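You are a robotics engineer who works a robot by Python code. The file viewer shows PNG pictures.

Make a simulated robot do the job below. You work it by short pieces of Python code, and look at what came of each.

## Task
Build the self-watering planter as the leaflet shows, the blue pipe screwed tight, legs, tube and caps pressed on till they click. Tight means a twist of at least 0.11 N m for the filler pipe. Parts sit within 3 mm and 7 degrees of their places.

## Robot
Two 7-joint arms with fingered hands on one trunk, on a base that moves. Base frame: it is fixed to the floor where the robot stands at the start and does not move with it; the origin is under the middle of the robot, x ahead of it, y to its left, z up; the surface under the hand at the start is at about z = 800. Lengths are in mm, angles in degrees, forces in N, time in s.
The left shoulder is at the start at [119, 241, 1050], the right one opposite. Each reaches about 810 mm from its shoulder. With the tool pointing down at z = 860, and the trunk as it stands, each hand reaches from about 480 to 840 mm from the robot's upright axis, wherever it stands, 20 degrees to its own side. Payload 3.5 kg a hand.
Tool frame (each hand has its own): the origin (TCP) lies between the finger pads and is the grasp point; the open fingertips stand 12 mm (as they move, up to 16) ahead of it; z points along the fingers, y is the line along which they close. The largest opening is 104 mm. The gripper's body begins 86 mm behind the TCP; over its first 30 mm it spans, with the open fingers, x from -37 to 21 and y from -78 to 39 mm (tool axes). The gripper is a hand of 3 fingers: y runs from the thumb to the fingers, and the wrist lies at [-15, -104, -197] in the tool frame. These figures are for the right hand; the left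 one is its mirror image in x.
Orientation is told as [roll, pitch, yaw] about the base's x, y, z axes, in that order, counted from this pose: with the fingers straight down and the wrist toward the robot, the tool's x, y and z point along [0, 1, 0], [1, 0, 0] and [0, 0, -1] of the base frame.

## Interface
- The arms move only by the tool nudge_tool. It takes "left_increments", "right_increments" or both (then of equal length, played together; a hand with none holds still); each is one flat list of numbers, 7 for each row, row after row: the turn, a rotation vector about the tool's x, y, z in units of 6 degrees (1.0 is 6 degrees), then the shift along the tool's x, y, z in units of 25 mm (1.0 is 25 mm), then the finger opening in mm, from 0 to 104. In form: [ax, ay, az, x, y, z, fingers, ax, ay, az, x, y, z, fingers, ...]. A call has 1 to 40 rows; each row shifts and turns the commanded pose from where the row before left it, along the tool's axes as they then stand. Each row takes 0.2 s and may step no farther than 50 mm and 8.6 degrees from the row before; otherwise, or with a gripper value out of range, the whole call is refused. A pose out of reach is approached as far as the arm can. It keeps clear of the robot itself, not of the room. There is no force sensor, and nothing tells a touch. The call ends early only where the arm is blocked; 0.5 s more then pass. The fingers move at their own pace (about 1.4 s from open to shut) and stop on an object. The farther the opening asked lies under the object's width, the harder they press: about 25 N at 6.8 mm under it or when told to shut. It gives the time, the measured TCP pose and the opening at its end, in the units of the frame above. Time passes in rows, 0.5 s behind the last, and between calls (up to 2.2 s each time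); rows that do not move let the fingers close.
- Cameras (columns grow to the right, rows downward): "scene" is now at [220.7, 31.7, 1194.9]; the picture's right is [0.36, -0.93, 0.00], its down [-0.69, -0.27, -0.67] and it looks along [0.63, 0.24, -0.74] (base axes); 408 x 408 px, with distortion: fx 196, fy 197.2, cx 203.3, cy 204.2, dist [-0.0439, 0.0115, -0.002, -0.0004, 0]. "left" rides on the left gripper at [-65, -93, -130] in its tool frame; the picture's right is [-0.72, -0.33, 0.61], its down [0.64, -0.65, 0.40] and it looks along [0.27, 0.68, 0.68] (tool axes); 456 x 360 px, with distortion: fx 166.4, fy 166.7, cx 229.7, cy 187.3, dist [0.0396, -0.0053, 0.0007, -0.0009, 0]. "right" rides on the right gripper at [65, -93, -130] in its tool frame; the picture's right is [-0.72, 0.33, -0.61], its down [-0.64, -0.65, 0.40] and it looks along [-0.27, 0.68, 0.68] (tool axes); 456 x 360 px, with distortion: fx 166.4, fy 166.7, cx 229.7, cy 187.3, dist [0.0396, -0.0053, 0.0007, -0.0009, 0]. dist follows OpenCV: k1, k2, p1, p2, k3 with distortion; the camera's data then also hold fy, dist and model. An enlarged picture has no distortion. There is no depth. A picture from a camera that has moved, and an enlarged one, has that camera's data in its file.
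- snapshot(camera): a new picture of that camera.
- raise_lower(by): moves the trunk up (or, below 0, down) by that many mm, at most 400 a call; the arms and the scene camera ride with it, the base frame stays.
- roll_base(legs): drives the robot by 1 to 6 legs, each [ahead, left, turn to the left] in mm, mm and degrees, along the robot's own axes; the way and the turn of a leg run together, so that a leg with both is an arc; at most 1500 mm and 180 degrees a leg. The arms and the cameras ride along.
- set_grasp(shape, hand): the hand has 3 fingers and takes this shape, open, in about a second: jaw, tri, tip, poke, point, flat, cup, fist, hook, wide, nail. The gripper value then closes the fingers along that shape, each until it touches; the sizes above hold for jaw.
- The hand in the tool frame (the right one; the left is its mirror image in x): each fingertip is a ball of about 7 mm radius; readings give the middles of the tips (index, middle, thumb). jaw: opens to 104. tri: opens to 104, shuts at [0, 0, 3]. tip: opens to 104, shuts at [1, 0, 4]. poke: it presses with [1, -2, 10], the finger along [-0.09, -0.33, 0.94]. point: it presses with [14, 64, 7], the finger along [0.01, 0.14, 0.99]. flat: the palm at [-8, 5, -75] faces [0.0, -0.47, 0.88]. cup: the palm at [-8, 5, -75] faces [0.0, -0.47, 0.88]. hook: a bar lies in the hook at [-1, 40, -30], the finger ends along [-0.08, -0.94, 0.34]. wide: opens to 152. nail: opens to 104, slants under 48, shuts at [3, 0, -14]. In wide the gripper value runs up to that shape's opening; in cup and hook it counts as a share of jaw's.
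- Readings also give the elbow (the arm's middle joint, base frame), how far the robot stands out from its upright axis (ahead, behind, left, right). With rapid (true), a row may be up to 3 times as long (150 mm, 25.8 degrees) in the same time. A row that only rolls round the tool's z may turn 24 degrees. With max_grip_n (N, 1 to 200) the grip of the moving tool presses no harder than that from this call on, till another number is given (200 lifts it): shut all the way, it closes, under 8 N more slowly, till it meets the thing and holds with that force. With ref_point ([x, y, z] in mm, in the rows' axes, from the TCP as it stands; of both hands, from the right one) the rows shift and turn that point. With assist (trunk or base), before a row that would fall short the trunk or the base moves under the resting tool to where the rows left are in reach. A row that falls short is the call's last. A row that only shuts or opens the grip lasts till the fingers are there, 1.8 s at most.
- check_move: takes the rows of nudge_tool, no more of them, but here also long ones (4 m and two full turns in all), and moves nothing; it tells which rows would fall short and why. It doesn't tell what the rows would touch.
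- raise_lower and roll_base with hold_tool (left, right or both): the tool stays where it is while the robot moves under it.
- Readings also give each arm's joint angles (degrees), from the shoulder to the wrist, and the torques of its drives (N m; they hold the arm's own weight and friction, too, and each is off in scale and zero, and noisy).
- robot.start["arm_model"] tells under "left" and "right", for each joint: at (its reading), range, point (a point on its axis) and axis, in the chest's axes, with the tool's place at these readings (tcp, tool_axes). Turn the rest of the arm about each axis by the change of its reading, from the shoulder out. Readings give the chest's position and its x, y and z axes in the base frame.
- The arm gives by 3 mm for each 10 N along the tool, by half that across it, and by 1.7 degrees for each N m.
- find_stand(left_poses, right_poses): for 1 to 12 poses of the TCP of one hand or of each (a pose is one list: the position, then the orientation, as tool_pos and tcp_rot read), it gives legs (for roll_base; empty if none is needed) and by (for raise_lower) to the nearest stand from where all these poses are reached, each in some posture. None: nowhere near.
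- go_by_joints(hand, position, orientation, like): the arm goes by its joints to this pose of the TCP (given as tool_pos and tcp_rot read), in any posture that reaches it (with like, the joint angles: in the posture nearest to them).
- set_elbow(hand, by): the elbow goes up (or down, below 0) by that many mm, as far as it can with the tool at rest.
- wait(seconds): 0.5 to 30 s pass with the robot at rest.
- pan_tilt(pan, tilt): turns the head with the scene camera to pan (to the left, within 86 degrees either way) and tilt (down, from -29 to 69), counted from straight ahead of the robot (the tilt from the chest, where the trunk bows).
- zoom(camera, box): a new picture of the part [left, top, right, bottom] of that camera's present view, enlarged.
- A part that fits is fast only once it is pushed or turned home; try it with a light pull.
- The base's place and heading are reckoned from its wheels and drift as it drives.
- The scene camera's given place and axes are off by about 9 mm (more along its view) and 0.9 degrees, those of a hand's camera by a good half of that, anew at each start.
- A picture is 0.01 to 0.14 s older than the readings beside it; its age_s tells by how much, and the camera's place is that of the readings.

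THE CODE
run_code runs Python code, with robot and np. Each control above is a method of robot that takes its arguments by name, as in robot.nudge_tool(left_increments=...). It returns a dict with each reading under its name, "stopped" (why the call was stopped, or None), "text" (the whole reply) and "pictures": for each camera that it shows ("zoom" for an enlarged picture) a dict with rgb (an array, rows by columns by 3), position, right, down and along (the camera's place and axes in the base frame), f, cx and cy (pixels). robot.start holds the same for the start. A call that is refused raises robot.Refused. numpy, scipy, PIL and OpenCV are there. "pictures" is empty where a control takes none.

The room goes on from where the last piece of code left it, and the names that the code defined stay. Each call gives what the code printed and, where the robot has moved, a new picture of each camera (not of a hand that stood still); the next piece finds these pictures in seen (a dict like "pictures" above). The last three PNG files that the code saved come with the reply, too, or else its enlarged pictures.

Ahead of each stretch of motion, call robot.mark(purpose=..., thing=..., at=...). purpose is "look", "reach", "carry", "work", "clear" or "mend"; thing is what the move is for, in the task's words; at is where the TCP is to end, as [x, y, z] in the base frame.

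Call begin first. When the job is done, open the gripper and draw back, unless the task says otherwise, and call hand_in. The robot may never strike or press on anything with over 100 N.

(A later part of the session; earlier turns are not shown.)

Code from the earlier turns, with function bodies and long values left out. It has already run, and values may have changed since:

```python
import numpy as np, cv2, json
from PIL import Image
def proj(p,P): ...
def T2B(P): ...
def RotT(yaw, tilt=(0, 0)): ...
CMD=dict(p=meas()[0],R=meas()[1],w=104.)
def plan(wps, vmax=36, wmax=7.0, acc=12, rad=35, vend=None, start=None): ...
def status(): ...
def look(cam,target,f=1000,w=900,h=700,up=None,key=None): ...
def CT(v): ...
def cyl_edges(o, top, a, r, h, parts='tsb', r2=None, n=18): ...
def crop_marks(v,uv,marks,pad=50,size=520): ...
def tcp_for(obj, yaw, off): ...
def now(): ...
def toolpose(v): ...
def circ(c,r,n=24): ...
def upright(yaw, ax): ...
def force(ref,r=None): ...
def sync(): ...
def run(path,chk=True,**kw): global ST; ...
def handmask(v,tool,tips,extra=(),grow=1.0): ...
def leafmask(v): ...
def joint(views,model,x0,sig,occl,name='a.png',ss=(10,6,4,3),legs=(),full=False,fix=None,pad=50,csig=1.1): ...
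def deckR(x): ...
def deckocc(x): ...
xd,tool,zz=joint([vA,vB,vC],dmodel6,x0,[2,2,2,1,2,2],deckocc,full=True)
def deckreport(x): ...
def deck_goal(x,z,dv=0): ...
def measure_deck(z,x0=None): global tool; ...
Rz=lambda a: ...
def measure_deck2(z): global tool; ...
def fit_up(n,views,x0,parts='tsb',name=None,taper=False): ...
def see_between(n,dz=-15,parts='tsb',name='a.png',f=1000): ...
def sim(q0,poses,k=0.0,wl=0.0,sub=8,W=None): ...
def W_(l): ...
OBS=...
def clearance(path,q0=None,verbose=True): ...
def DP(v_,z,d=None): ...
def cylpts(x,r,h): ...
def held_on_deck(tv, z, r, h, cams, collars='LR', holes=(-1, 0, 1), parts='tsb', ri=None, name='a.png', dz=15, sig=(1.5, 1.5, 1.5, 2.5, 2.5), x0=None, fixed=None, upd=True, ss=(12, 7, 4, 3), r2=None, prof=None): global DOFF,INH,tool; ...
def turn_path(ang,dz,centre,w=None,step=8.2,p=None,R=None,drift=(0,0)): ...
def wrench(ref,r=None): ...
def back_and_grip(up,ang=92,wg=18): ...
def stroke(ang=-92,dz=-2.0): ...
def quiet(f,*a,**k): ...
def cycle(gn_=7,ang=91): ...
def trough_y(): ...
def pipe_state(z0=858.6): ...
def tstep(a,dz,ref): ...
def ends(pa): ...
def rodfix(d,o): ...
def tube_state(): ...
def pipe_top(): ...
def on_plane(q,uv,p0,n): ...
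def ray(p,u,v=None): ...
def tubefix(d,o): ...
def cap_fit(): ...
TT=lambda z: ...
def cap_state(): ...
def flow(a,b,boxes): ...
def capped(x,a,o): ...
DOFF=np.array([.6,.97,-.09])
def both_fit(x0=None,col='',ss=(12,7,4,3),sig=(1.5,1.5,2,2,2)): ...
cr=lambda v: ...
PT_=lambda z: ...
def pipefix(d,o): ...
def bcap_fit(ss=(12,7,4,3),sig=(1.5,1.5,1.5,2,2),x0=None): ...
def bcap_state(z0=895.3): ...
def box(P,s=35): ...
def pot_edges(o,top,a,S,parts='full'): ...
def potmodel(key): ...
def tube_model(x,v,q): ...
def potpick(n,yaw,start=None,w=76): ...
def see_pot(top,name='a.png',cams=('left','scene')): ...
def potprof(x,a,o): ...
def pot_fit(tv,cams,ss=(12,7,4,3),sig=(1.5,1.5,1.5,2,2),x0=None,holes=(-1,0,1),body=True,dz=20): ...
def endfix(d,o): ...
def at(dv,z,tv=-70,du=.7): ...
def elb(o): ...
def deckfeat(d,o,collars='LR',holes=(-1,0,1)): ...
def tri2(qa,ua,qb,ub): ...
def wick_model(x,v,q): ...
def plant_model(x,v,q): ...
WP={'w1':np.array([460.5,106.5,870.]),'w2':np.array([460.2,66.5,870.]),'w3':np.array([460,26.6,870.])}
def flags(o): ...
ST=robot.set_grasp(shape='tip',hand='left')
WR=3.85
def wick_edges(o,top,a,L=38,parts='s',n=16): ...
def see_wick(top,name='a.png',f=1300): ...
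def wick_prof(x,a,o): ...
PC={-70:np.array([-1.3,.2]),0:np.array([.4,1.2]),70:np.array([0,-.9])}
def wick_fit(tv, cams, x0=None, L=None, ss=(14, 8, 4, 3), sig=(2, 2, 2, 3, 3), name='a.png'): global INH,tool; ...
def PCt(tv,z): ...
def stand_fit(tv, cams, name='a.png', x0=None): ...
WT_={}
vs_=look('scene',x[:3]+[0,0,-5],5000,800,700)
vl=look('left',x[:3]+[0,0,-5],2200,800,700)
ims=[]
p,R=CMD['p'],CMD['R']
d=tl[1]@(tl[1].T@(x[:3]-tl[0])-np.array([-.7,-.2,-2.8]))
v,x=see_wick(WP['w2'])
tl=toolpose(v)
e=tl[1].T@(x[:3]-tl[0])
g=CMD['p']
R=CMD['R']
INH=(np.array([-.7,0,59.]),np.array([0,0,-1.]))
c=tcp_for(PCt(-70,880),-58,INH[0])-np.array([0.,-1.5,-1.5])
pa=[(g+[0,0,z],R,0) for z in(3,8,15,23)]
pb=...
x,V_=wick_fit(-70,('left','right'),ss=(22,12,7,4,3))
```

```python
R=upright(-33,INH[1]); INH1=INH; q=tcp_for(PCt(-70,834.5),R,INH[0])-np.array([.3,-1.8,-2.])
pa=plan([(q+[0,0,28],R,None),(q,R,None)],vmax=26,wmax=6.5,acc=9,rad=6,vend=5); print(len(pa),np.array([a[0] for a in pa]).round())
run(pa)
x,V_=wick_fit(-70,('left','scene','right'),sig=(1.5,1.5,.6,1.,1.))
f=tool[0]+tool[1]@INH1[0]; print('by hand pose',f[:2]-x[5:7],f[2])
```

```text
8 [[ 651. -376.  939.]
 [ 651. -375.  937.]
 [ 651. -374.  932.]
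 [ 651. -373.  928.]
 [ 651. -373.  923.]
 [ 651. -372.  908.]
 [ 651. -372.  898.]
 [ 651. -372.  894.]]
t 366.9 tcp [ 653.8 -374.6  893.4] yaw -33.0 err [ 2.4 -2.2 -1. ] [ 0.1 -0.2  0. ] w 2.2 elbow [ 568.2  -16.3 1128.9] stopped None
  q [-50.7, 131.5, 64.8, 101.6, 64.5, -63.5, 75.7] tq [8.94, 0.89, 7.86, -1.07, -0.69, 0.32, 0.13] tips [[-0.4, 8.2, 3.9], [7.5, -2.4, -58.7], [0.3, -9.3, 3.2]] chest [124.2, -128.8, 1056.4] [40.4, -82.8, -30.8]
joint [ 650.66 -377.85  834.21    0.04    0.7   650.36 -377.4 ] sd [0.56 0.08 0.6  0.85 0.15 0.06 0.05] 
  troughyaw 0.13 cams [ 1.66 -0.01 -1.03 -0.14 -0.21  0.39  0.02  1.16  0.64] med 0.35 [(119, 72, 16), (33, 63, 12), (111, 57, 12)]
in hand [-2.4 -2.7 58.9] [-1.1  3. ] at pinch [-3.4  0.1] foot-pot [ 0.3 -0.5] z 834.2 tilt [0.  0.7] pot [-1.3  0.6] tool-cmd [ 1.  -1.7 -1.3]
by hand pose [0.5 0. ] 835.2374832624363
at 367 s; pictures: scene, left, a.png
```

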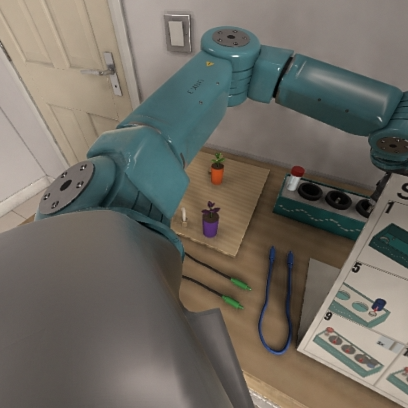

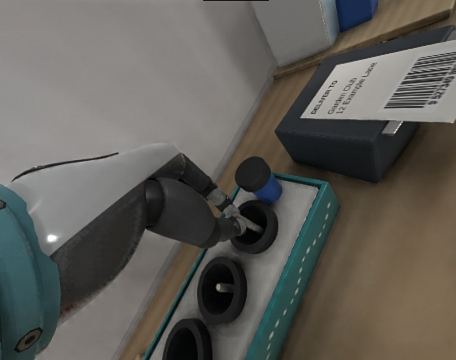

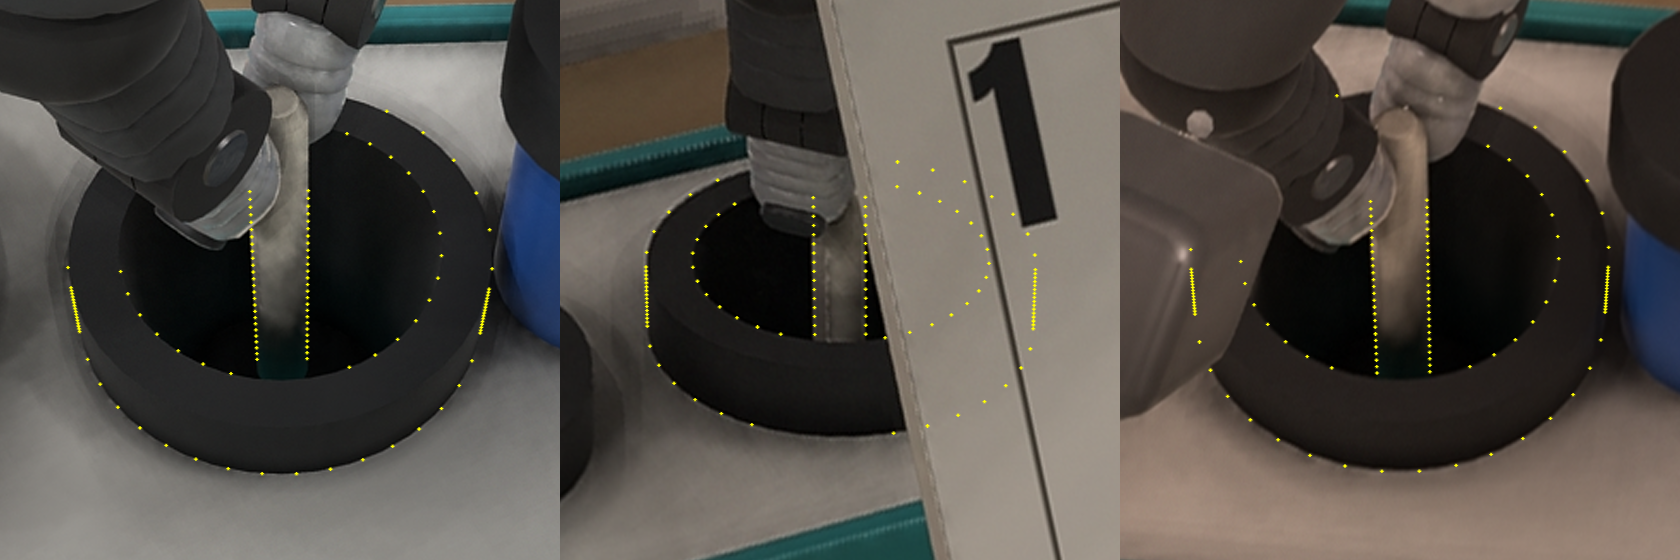

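```python
p,R=CMD['p'],CMD['R']; d=np.r_[.2,.3,0]; REF=ST
va=look('left',now()[0],1500,500,500)
run([(p+d+[0,0,-z],R,0) for z in(2,5,8,11.5,15.5,19,20.6)]); print(force(REF))
vb=look('left',now()[0],1500,500,500); Image.fromarray(np.hstack([va['rgb'],vb['rgb']])).save('b.png')
x,V_=wick_fit(-70,('left','right'),sig=(1.5,1.5,.6,1.,1.))
```

```text
now [ 653.96 -374.06  892.08] err [ 2.63 -1.66 -2.3 ] [-0.12 -0.06 -0.02]
t 368.6 tcp [ 652.8 -372.7  873. ] yaw -33.0 err [ 1.2 -0.6 -0.8] [ 0.1 -0.2  0. ] w 2.7 elbow [ 562.5  -20.8 1122.6] stopped None
  q [-52.4, 131.7, 62.3, 102.0, 61.7, -60.9, 78.5] tq [9.02, 0.97, 7.8, -1.08, -0.7, 0.27, 0.12] tips [[-0.4, 8.2, 3.9], [7.5, -2.4, -58.7], [-0.3, -7.6, 2.9]] chest [123.6, -129.2, 1060.9] [40.4, -82.8, -30.8]
[ 0.  -0.2 -0.1]
now [ 652.39 -372.8   874.31] err [ 0.86 -0.7   0.53] [-0.08 -0.12 -0.29]
joint [ 649.74 -376.52  815.4    -0.07    1.19  650.19 -377.32] sd [0.75 0.27 0.6  0.91 0.41 0.07 0.05] 
  troughyaw -0.03 cams [ 1.07 -0.58  1.24  0.69  1.01 -0.03] med 0.35 [(77, 66, 15), (68, 56, 12)]
in hand [-2.9 -2.3 57.7] [-0.6  2.6] at pinch [-3.5  0.1] foot-pot [-0.4  0.8] z 815.4 tilt [-0.1  1.2] pot [-1.4  0.7] tool-cmd [-0.2 -0.1 -0.7]
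at 369 s; pictures: scene, left, b.png, a.png
```

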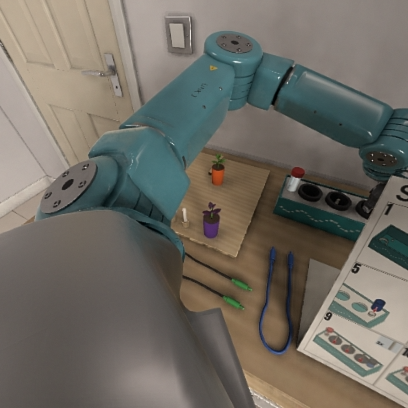

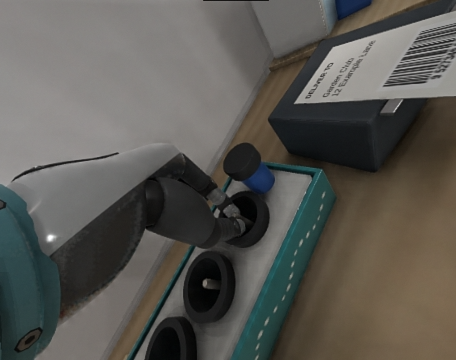

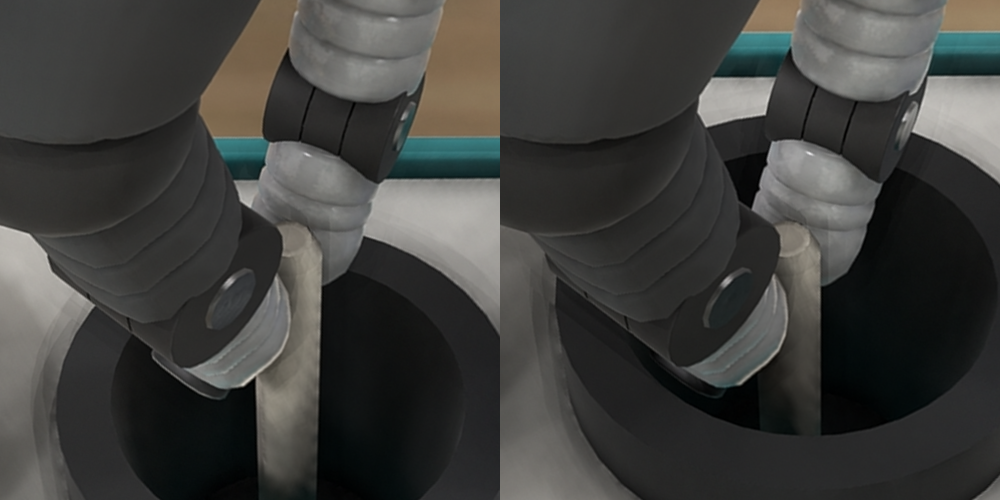

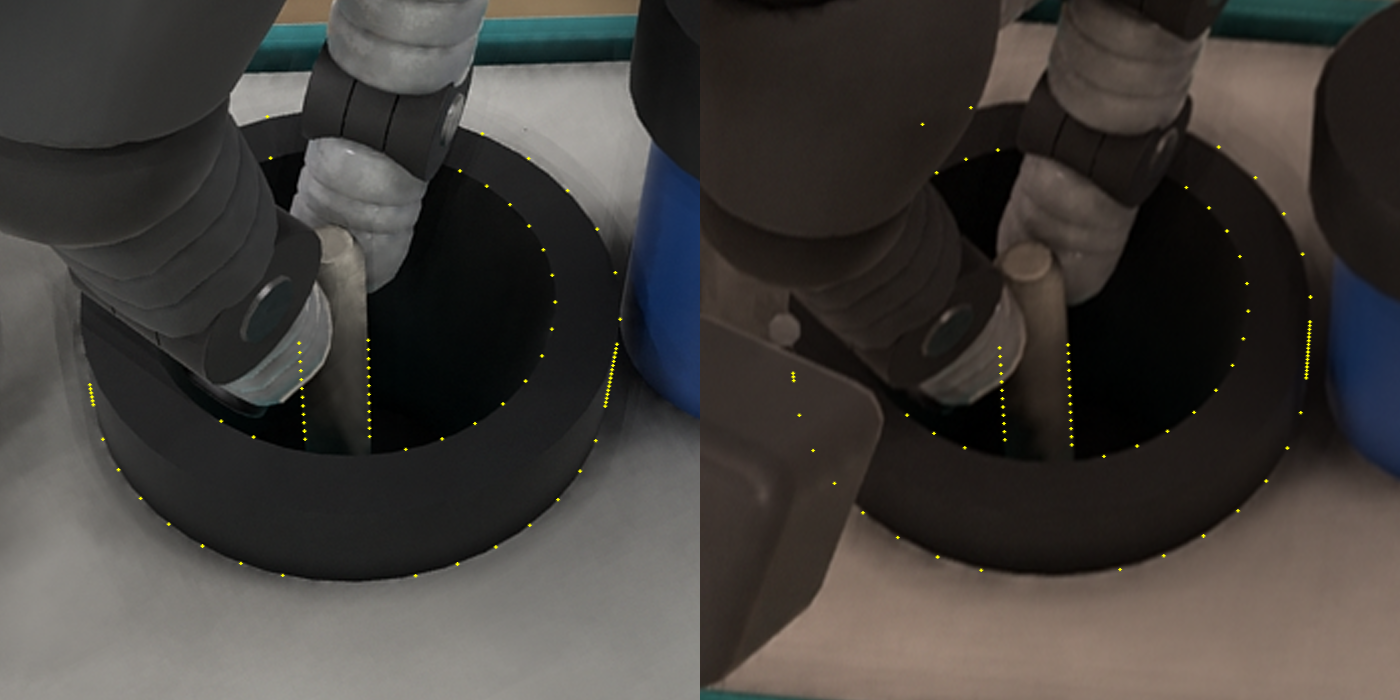

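```python
p,R=CMD['p']+[.5,-1.4,-2.6],CMD['R']
quiet(run,[(p,R,0),(p,R,11)]); status()
robot.mark(purpose='clear',thing='wick',at=list(T2B(p+[0,0,22])))
run([(p+[0,0,3],R,11),(p+[0,0,10],R,15),(p+[0,0,18],R,22),(p+[0,0,22],R,22)])
xs=stand_fit(-70,('left','scene'))
```

```text
t 370.3 tcp [ 653.7 -374.2  870.2] yaw -33.0 err [ 1.7 -0.7 -1. ] [ 0.1 -0.2  0. ] w 9.4 elbow [ 567.6  -22.  1119.7] stopped None
  q [-52.8, 132.1, 62.1, 101.5, 61.5, -60.6, 78.7] tq [9.33, 0.35, 7.83, -1.21, -0.56, 0.19, 0.08] tips [[-0.9, 11.0, 3.8], [7.7, -1.9, -54.9], [-0.2, -12.4, 2.9]] chest [123.7, -129.2, 1060.9] [40.4, -82.8, -30.8]
t 371.7 tcp [ 652.6 -374.2  893. ] yaw -33.1 err [ 0.6 -0.7 -0.2] [-0.1 -0.1 -0.1] w 22.6 elbow [ 564.3  -18.3 1130.1] stopped None
  q [-50.1, 132.1, 62.8, 101.4, 64.6, -62.1, 76.6] tq [9.29, 1.11, 8.16, -1.37, -0.67, 0.2, 0.13] tips [[-0.4, 13.4, 3.4], [9.0, -3.3, -48.7], [-0.7, -16.2, 1.7]] chest [123.8, -129.2, 1060.8] [40.4, -82.8, -30.8]
joint [ 647.85 -374.78  867.03  651.71 -377.65] sd [1.37 0.18 1.71 0.11 0.1 ] 
  troughyaw 0.08 cams [ 1.73 -0.38  0.28  0.   -0.05  0.23] med 0.27 [(48, 58, 0), (15, 48, 5)]
wick top - pot [ -3.9   2.9 867. ] pot [0.1 0.4]
at 372 s; pictures: scene, left, a.png
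```

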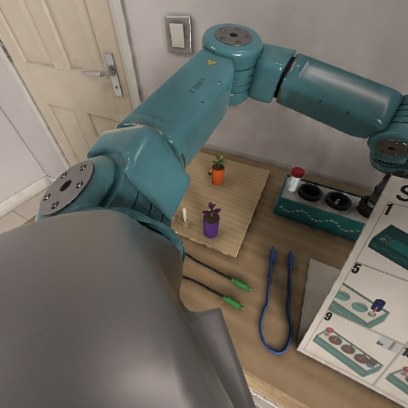

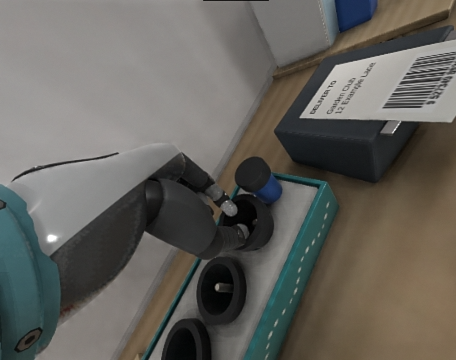

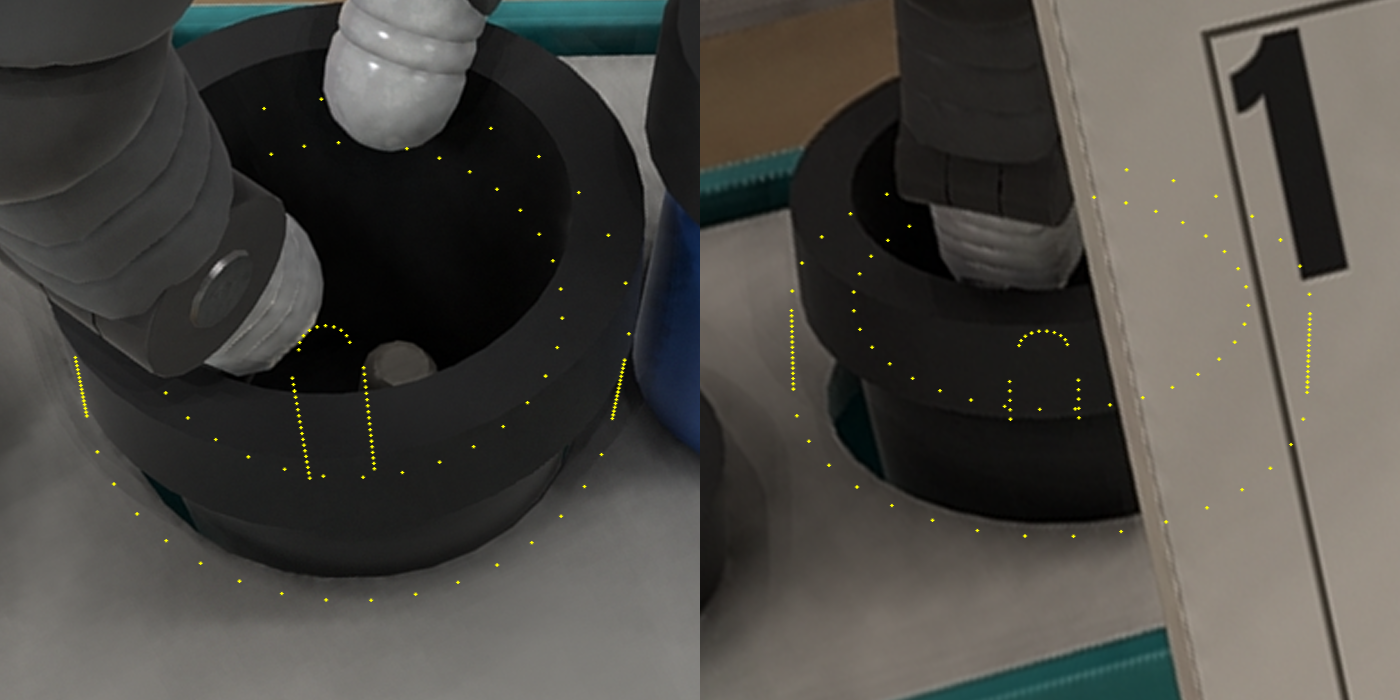

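```python
PC[-70]=np.array([-1.0,.6]); D0=DOFF.copy()
x,V_=pot_fit(-70,('left','scene'),dz=15,holes=(),x0=np.r_[DP(-70,839),0,0],ss=(22,12,6,4,3),sig=(3,3,4,5,5)); DOFF=D0
vl=look('left',DP(-70,872),1400,800,800); vr=look('right',DP(-70,872),4000,800,800)
g_=lambda a: (255*(a/255.)**.6).astype(np.uint8)
Image.fromarray(np.hstack([g_(vl['rgb']),g_(vr['rgb'])])).save('b.png')
```

```text
joint [ 647.9  -380.35  841.9     1.17    5.23   -1.      1.01    0.37] sd [0.32 0.29 0.25 0.26 0.39 0.21 0.08 0.09] 
  troughyaw 0.04 cams [ 2.12 -0.78 -0.23 -0.13 -0.1   0.39] med 0.33 [(100, 77, 16), (31, 72, 15)]
in hand [-5.6 -2.7 50.6] [3.4 1.5] foot-target [ -2.6  -3.2 -16.4] tilt [1.2 5.2] tool-cmd [-0.5 -0.8 -0.8]
at 372 s; pictures: a.png, b.png
```

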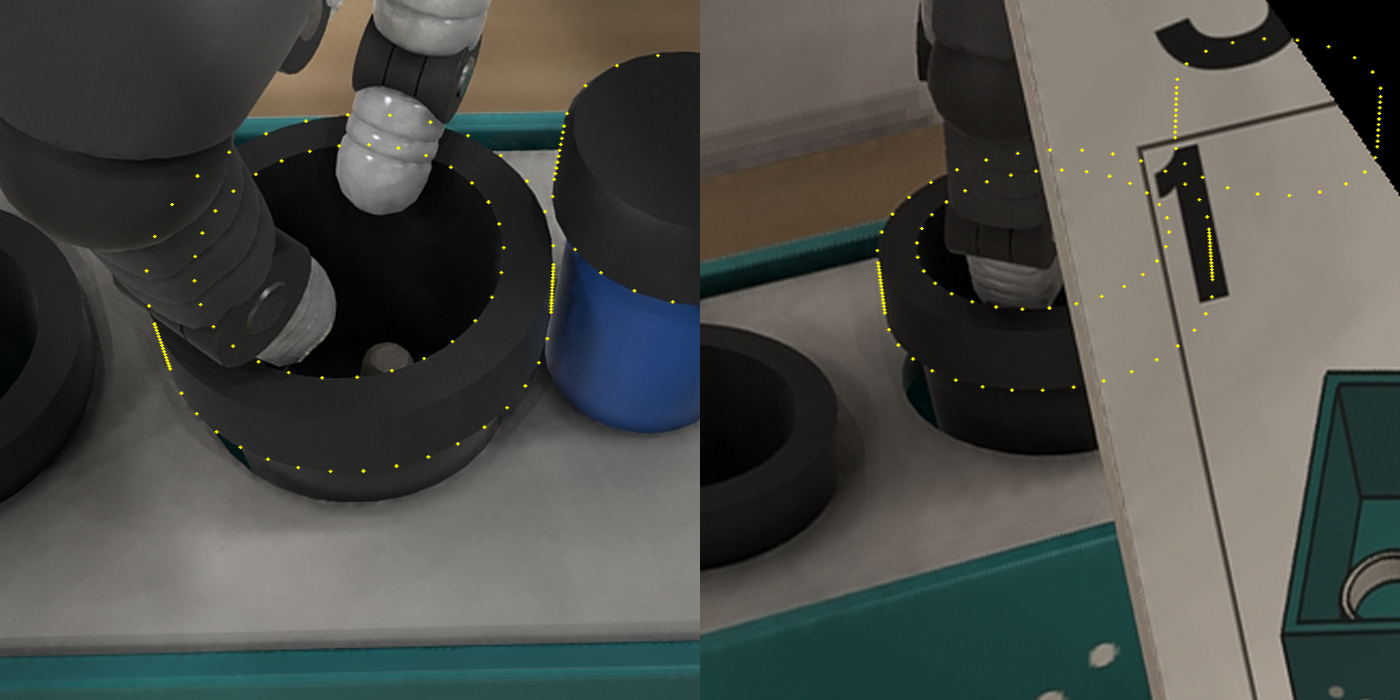

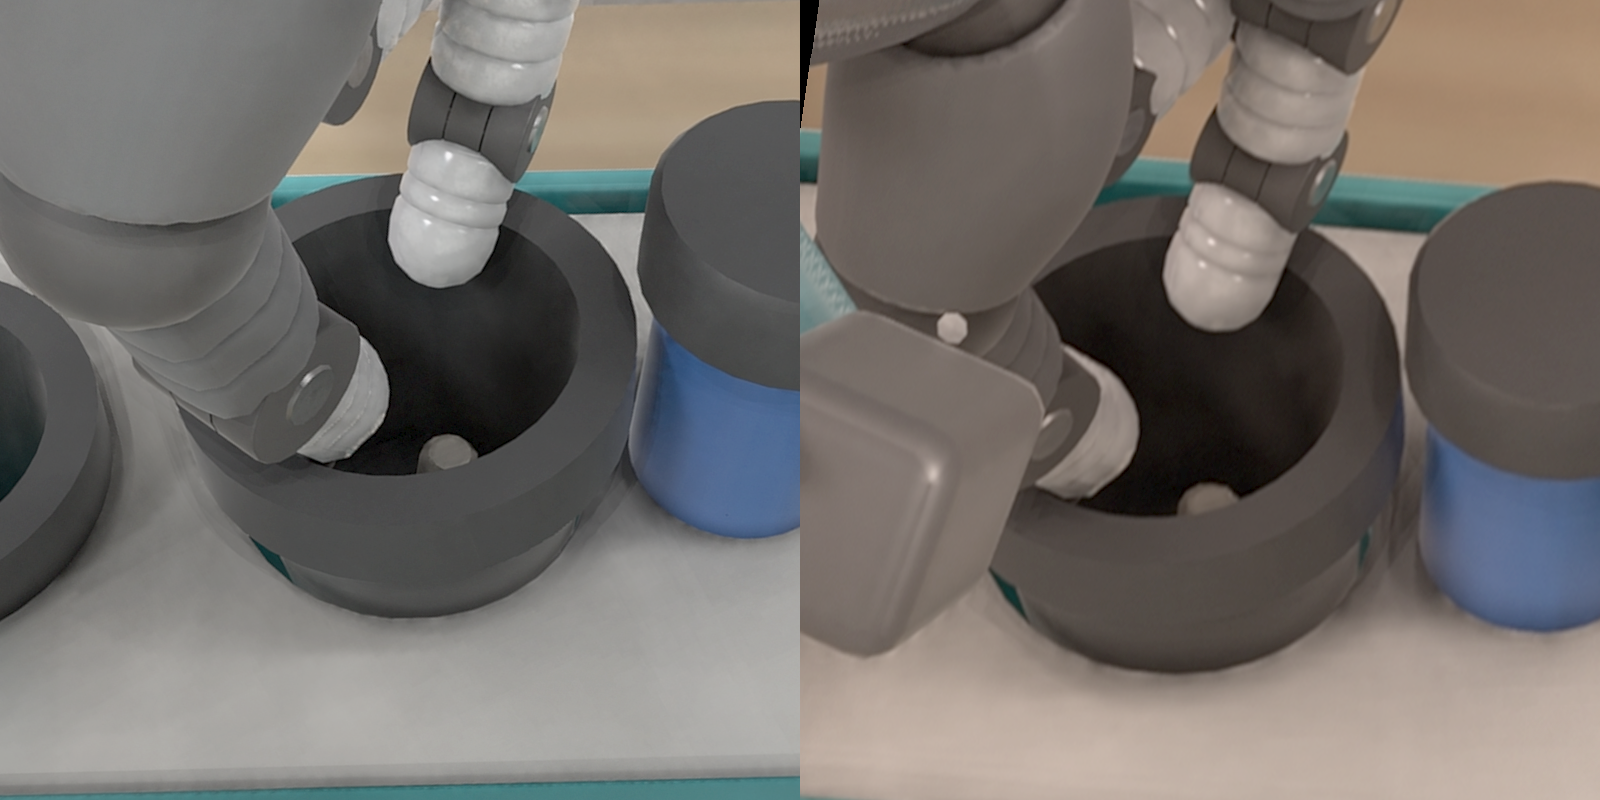

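```python
p,R=CMD['p'],CMD['R']; q=p+[.6,.3,-16.5]
robot.mark(purpose='mend',thing='black pot',at=list(T2B(q)))
REF=ST; quiet(run,[(p+(q-p)*t,R,22) for t in(.15,.4,.65,.85,1)]); print(force(REF))
quiet(run,[(q,R,9)]); status()
x,V_=pot_fit(-70,('left','scene'),dz=10,holes=(),x0=np.r_[DP(-70,824),0,0],ss=(16,10,6,4,3),sig=(2,2,3,3,3)); DOFF=D0
vl=look('left',DP(-70,872),1400,800,800); vr=look('right',DP(-70,872),4000,800,800)
Image.fromarray(np.hstack([g_(vl['rgb']),g_(vr['rgb'])])).save('b.png')
```

```text
[ 0.8 -1.2  1.4]
t 374.0 tcp [ 653.4 -374.8  874.6] yaw -33.1 err [ 0.8 -1.6 -2.1] [ 0.1 -0.2 -0.1] w 13.9 elbow [ 567.9  -23.5 1122.5] stopped None
  q [-51.9, 132.4, 61.7, 101.4, 62.4, -60.6, 78.4] tq [9.08, 0.09, 8.02, -1.21, -0.7, 0.32, 0.13] tips [[-1.0, 12.1, 3.4], [8.5, -3.5, -47.1], [-0.1, -13.0, 3.0]] chest [123.8, -129.2, 1060.8] [40.4, -82.8, -30.8]
joint [ 650.56 -376.56  823.4     0.25   -0.34   -1.1     0.97    0.36] sd [0.32 0.24 0.23 0.27 0.33 0.2  0.08 0.09] 
  troughyaw 0.02 cams [ 1.77 -0.2  -1.77 -0.2  -0.14  0.43] med 0.32 [(104, 72, 15), (36, 69, 15)]
in hand [-0.8 -3.2 51. ] [-1.7  3.6] foot-target [  0.2   0.7 -34.9] tilt [ 0.2 -0.3] tool-cmd [-0.5 -1.8 -2.2]
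at 374 s; pictures: scene, left, a.png, b.png
```

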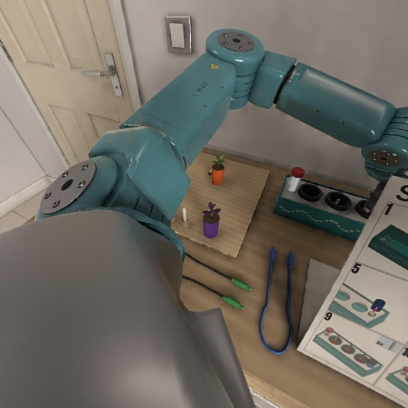

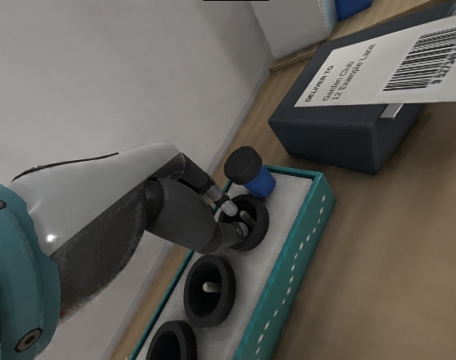

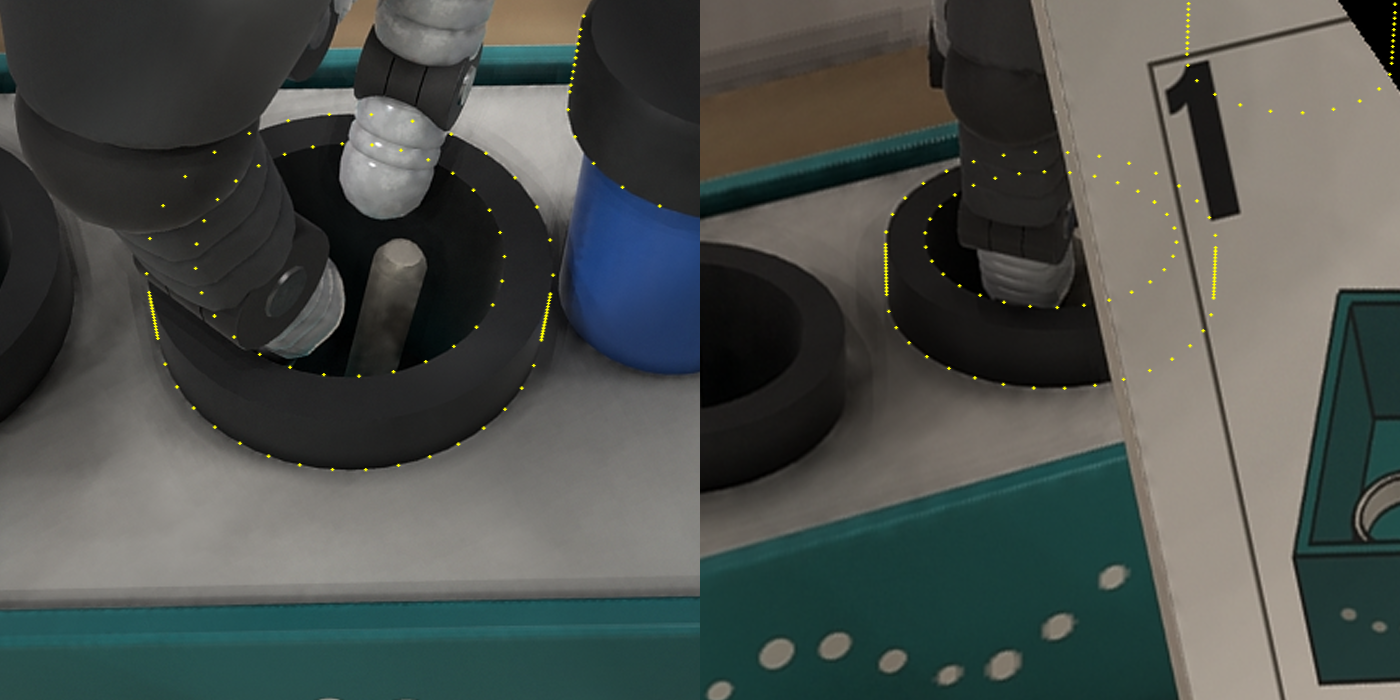

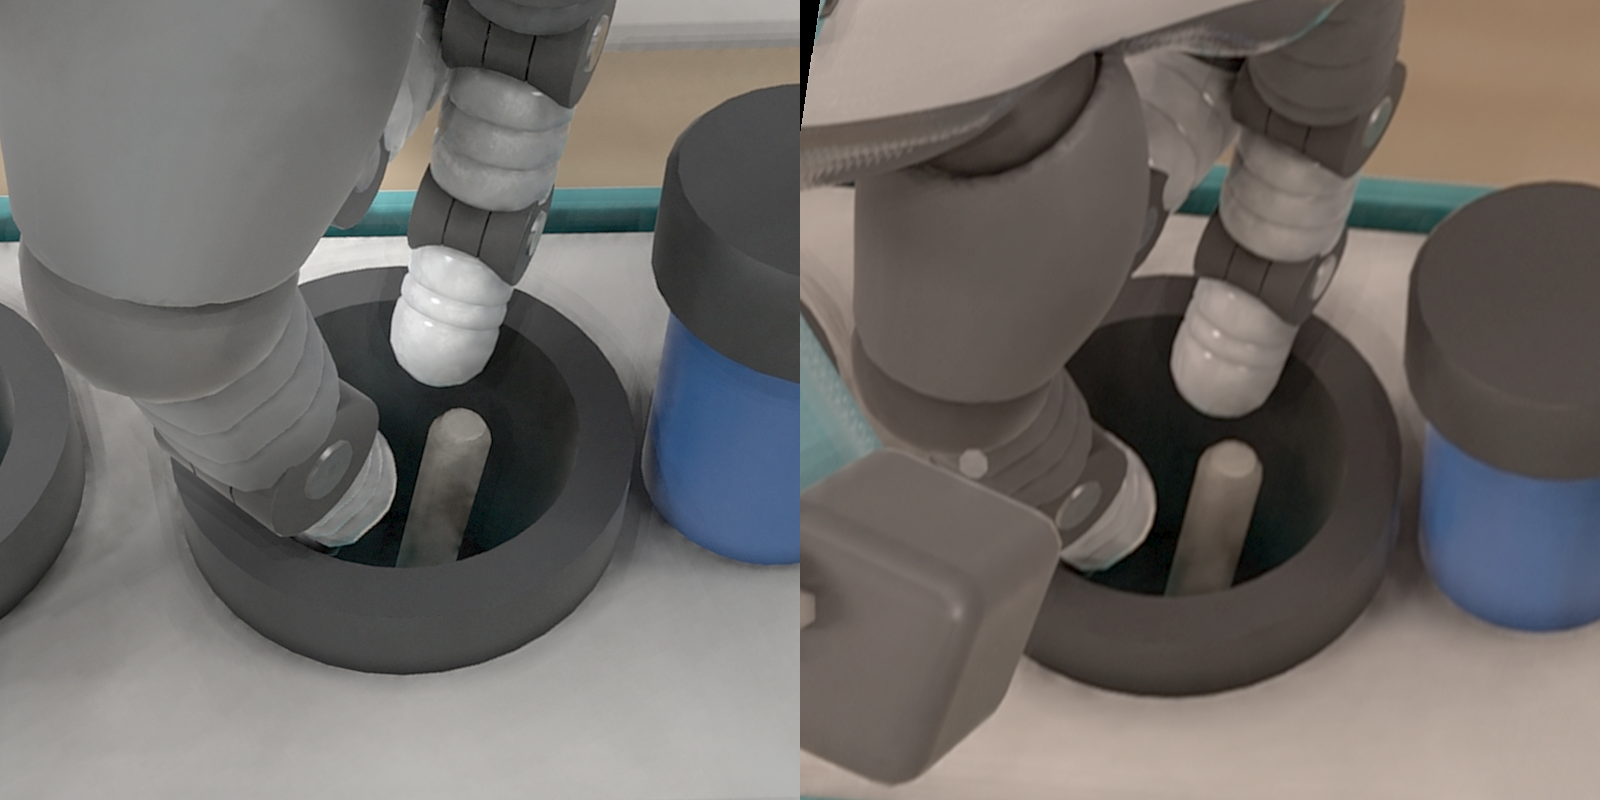

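```python
DOFF=np.array([-.6,.7,.37])
def stand_fit(tv,cams,name='a.png',x0=None,zs=.3,ss=(22,12,6,4,3)):
    # the standing wick against the rim of its pot
    global tool
    tgt=PCt(tv,870.3); z=np.array([0,0,1.])
    V_=[look(c,tgt,{'left':1000,'right':2600,'scene':2400}[c],900,800) for c in cams]; tl=now() if cams[0]!='left' else toolpose(V_[0])
    def m(x,v,q):
        o=q['position']; top=np.r_[x[3:5],870.3]; a=x[:3]-np.r_[x[3:5]+x[5:7],826]; a/=np.linalg.norm(a)
        P,Tn=[np.vstack(k) for k in zip(cyl_edges(o,x[:3]-a*3.2,a,WR,30,'s',n=20),cyl_edges(o,x[:3],a,2.7,1,'t',n=10))]
        if 'wv' not in v:
            s=(870.3-P[:,2])/(o[2]-P[:,2]); X=P+(o-P)*s[:,None]; v['wv']=(P[:,2]>871)|(np.linalg.norm(X[:,:2]-top[:2],axis=1)<20)
        Pp,Tp=[np.vstack(k) for k in zip(cyl_edges(o,top,z,29,12,'tsb',n=16),circ(top,22.1,36))]
        if 'hid' not in v:
            mk=handmask(v,tl,ST['left_fingertips'],grow=1.25); uv=proj(q,Pp).astype(int); H,W=mk.shape; v['hid']=mk[np.clip(uv[:,1],0,H-1),np.clip(uv[:,0],0,W-1)]
        return np.vstack([P[v['wv']],Pp[~v['hid']]]),np.vstack([Tn[v['wv']],Tp[~v['hid']]])
    x0=np.r_[tgt[:2]+(0 if x0 is None else np.array(x0)),868.6,tgt[:2],0,0]
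    x,tool,zz=joint(V_,m,x0,[3,3,zs,.9,.9,.6,.6],lambda x:[cylpts(np.r_[x[3:5],858,0,0],29,12.3)],name=None,ss=ss)
    ims=[]
    for k,v in enumerate(V_):
        q=CT(v); off=zz[1+3*k:4+3*k]; uv=proj(q,m(x,v,q)[0]+off); ims.append(crop_marks(v,proj(q,cylpts(np.r_[x[3:5],858,0,0],29,12.3)+off),[(uv,(255,255,0))],40,700 if len(V_)<3 else 560))
    Image.fromarray(np.hstack(ims)).save(name); PC[tv]=x[3:5]-DP(tv,0)[:2]; WT_[tv]=x[:3]-np.r_[x[3:5],0]
    print('wick top - pot',WT_[tv],'at hole',x[5:7],'pot',PC[tv],'top in tool',tool[1].T@(x[:3]-tool[0]),'tool-pot',tool[0]-np.r_[x[3:5],0]); return x
PC[-70]=np.array([650.56,-376.56])-DP(-70,0)[:2]
xs=stand_fit(-70,('left','scene','right'),x0=(0,-7))
```

```text
joint [ 651.37 -384.81  868.57  650.65 -376.85   -0.4    -0.93] sd [0.26 0.09 0.27 0.07 0.07 0.54 0.16] 
  troughyaw 0.01 cams [ 1.74 -0.04 -1.91 -0.02 -0.23  0.23  0.05  1.27  0.56] med 0.31 [(98, 47, 0), (34, 49, 5), (91, 57, 0)]
wick top - pot [  0.7  -8.  868.6] at hole [-0.4 -0.9] pot [-0.2  0.7] top in tool [-8.3  4.3  6.5] tool-pot [  1.5   1.7 874.6]
at 374 s; pictures: a.png
```

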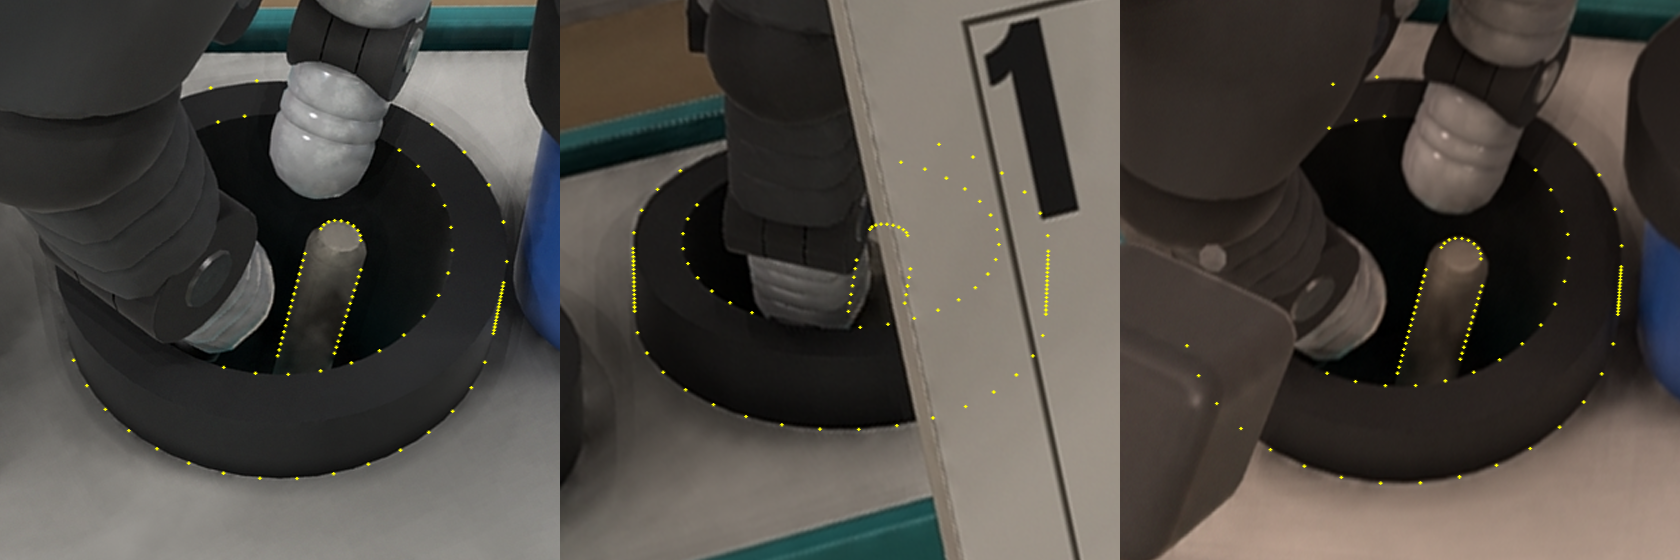

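```python
R2=RotT(-28); p,R=CMD['p'],CMD['R']; terr=tool[0]-p; pot0=np.r_[xs[3:5],0]
land=np.r_[xs[:2],880.0]-R2@np.array([3.3-.5,0,0])
robot.mark(purpose='mend',thing='wick',at=list(T2B(land+[0,11,-4])))
q=land-terr
quiet(run,[(p+[0,0,3],R,8),(p+[0,0,7],R,4),((p+q)/2+[0,0,6],R2,0),(q+[0,0,2],R2,0),(q,R2,0)],max_grip_n=3); status()
xs=stand_fit(-70,('left','scene','right'),x0=WT_[-70][:2],ss=(12,6,4,3))
```

```text
t 375.5 tcp [ 651.9 -386.5  879.8] yaw -28.2 err [ 1.3 -1.1 -2.2] [-0.1  0.2 -0.2] w 0.1 elbow [ 561.5  -49.5 1132.8] stopped None
  q [-51.7, 137.9, 62.2, 95.5, 68.4, -65.1, 79.1] tq [9.6, -0.14, 7.58, -1.7, -0.65, 0.29, 0.06] tips [[-1.0, 4.5, 4.1], [9.3, -3.9, -49.6], [0.1, -5.3, 3.2]] chest [123.8, -129.2, 1060.9] [40.4, -82.8, -30.8]
joint [ 647.49 -384.4   868.6   650.73 -376.81   -0.19   -0.85] sd [1.41 0.21 0.3  0.06 0.06 0.59 0.16] 
  troughyaw 0.01 cams [ 1.05 -0.11  0.16 -0.08 -0.22  0.22  0.68  1.05 -0.42] med 0.28 [(102, 55, 2), (35, 50, 5), (48, 55, 0)]
wick top - pot [ -3.2  -7.6 868.6] at hole [-0.2 -0.8] pot [-0.1  0.7] top in tool [ 0.2 -3.5 11.3] tool-pot [ -0.2  -9.4 879.9]
at 376 s; pictures: scene, left, a.png
```

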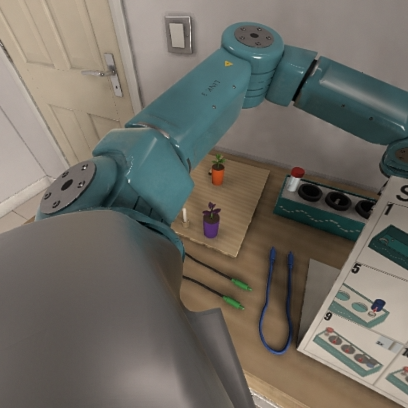

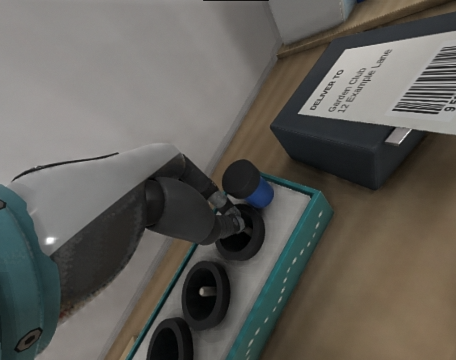

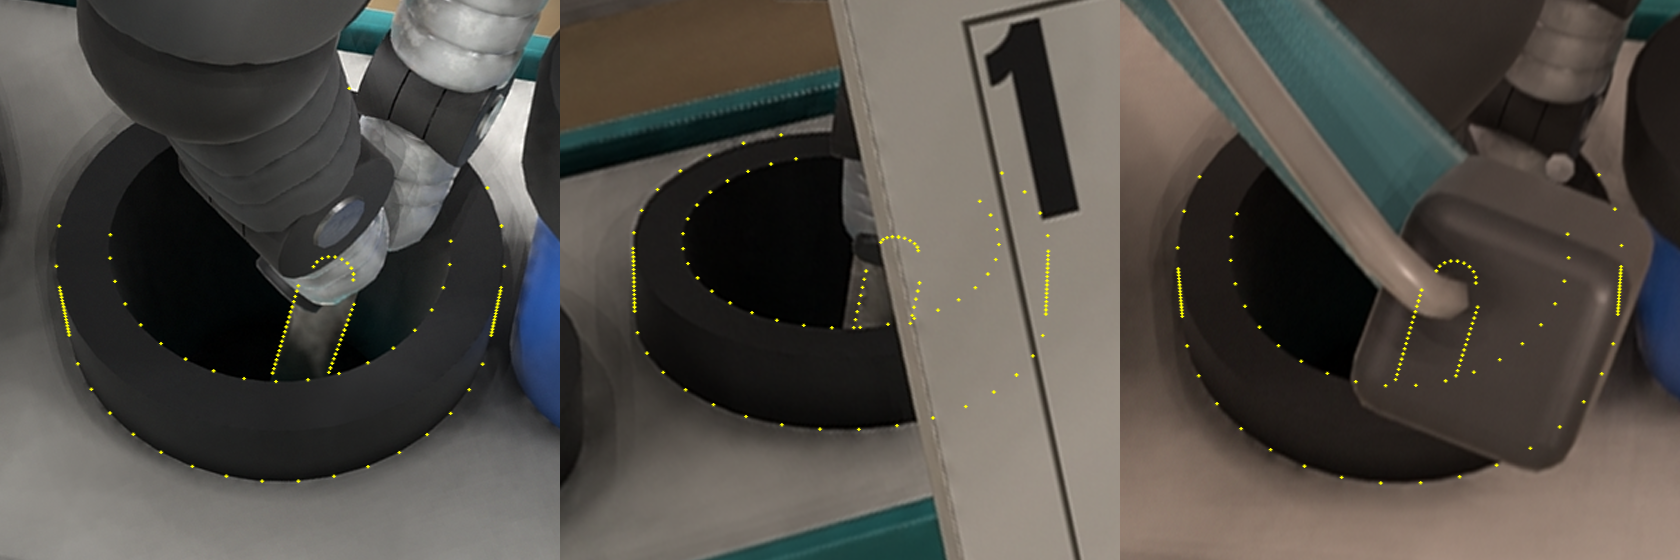

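```python
p,R=CMD['p'],CMD['R']; a_=p+[-1.5,-2.9,0]; b_=a_+[0,0,-3.6]; c_=b_+[-.8,11.3,-.6]; REF=ST
quiet(run,[(a_,R,0),(b_,R,0)]); print(force(REF))
quiet(run,[(b_+(c_-b_)*t,R,0) for t in(.2,.45,.7,.9,1)]); print(force(REF))
vl=look('left',PCt(-70,868),1400,800,800); vs_=look('scene',PCt(-70,868),4500,800,800)
Image.fromarray(np.hstack([g_(vl['rgb']),g_(vs_['rgb'])])).save('b.png')
xs=stand_fit(-70,('left','scene'),x0=(0,2),ss=(22,12,6,4,3))
```

```text
[0.5 0.3 0.1]
[ 1.1 -0.9 -1.1]
joint [ 648.71 -373.6   868.6   650.55 -376.92   -0.21    0.62] sd [1.96 0.5  0.3  0.07 0.09 0.58 0.28] 
  troughyaw -0.05 cams [ 2.28 -0.05 -0.55 -0.05 -0.27  0.24] med 0.30 [(87, 51, 1), (35, 50, 5)]
wick top - pot [ -1.8   3.3 868.6] at hole [-0.2  0.6] pot [-0.3  0.6] top in tool [ 3.8 -1.3  7.4] tool-pot [ -2.4  -0.6 876. ]
at 378 s; pictures: scene, left, b.png, a.png
```

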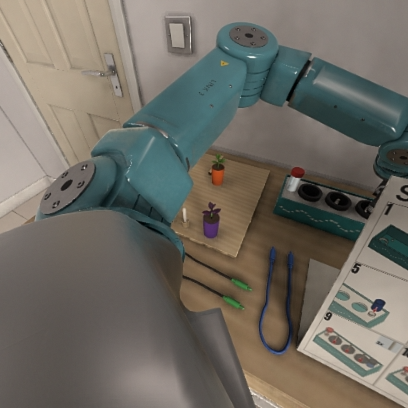

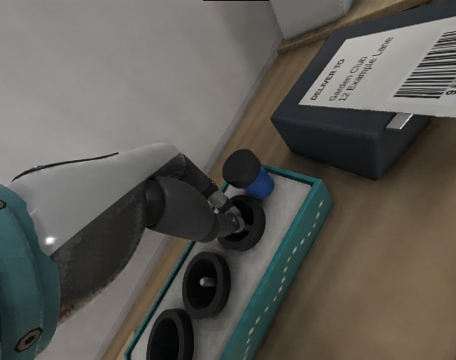

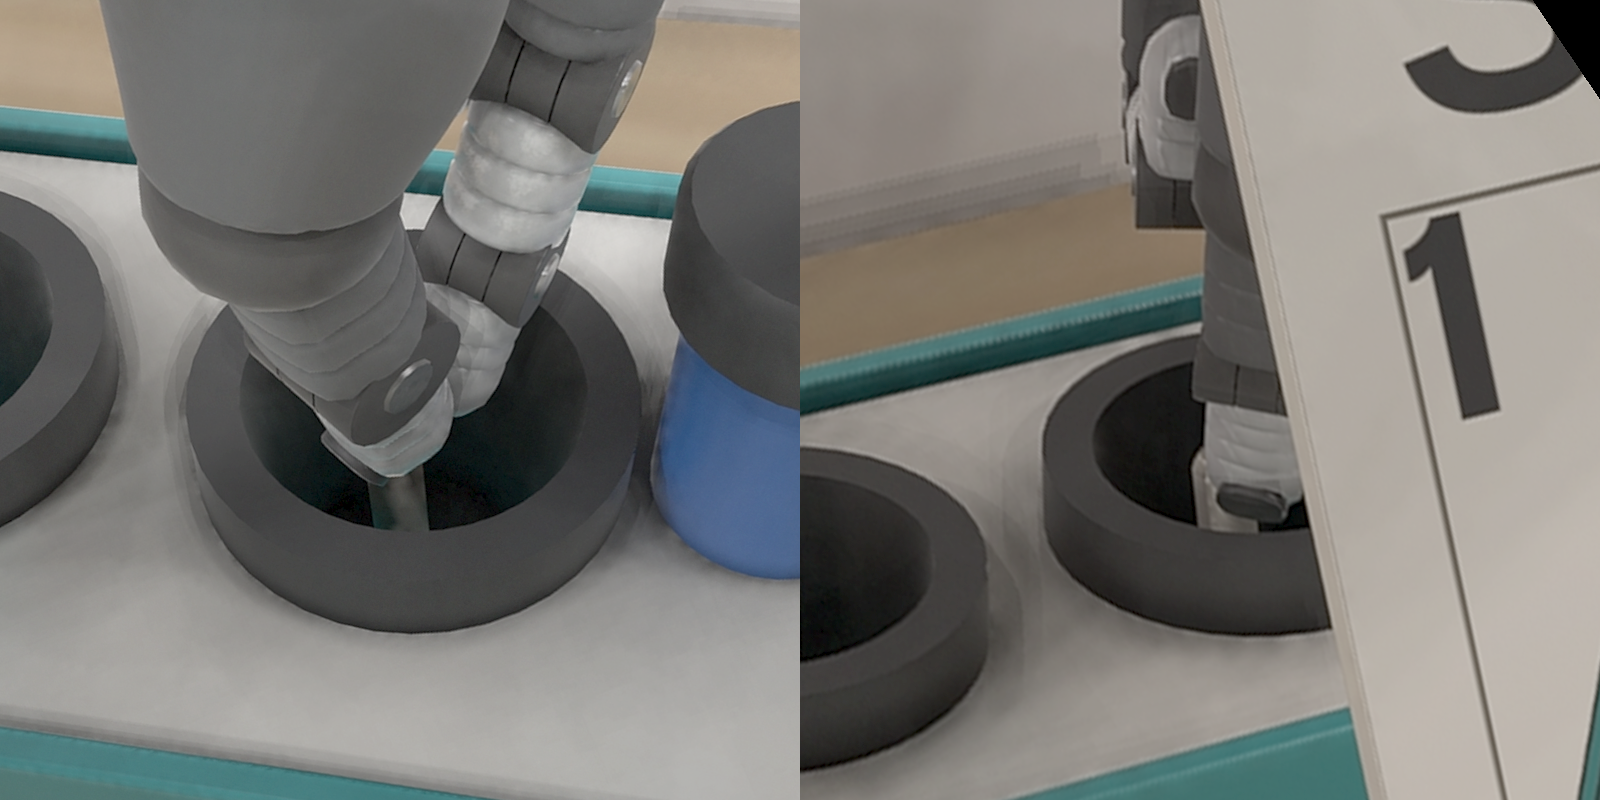

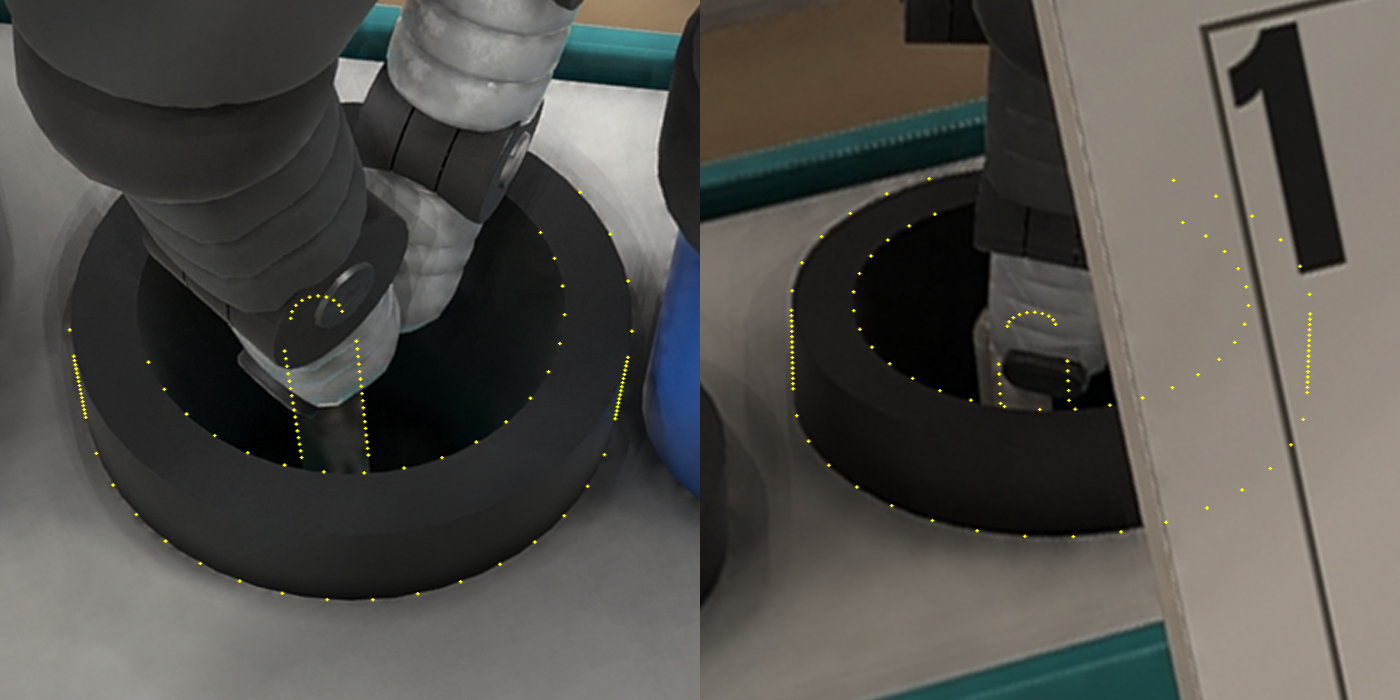

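```python
p,R=CMD['p'],CMD['R']
robot.mark(purpose='clear',thing='wick',at=list(T2B(p+[0,0,26])))
quiet(run,[(p+[0,-1.5,2],R,0),(p+[0,-1.5,9],R,0),(p+[0,0,19],R,0),(p+[0,1,26],R,14)])
xs=stand_fit(-70,('left','scene'),x0=(0,1),ss=(22,12,6,4,3))
```

```text
joint [ 649.95 -377.28  868.7   650.45 -376.88   -0.34   -0.42] sd [0.26 0.11 0.3  0.07 0.07 0.59 0.14] 
  troughyaw -0.02 cams [ 2.51  0.19 -0.67 -0.11 -0.31  0.28] med 0.37 [(129, 61, 8), (34, 50, 5)]
wick top - pot [ -0.5  -0.4 868.7] at hole [-0.3 -0.4] pot [-0.4  0.6] top in tool [ 0.1  2.7 33.2] tool-pot [ -2.8   0.9 901.9]
at 379 s; pictures: scene, left, a.png
```

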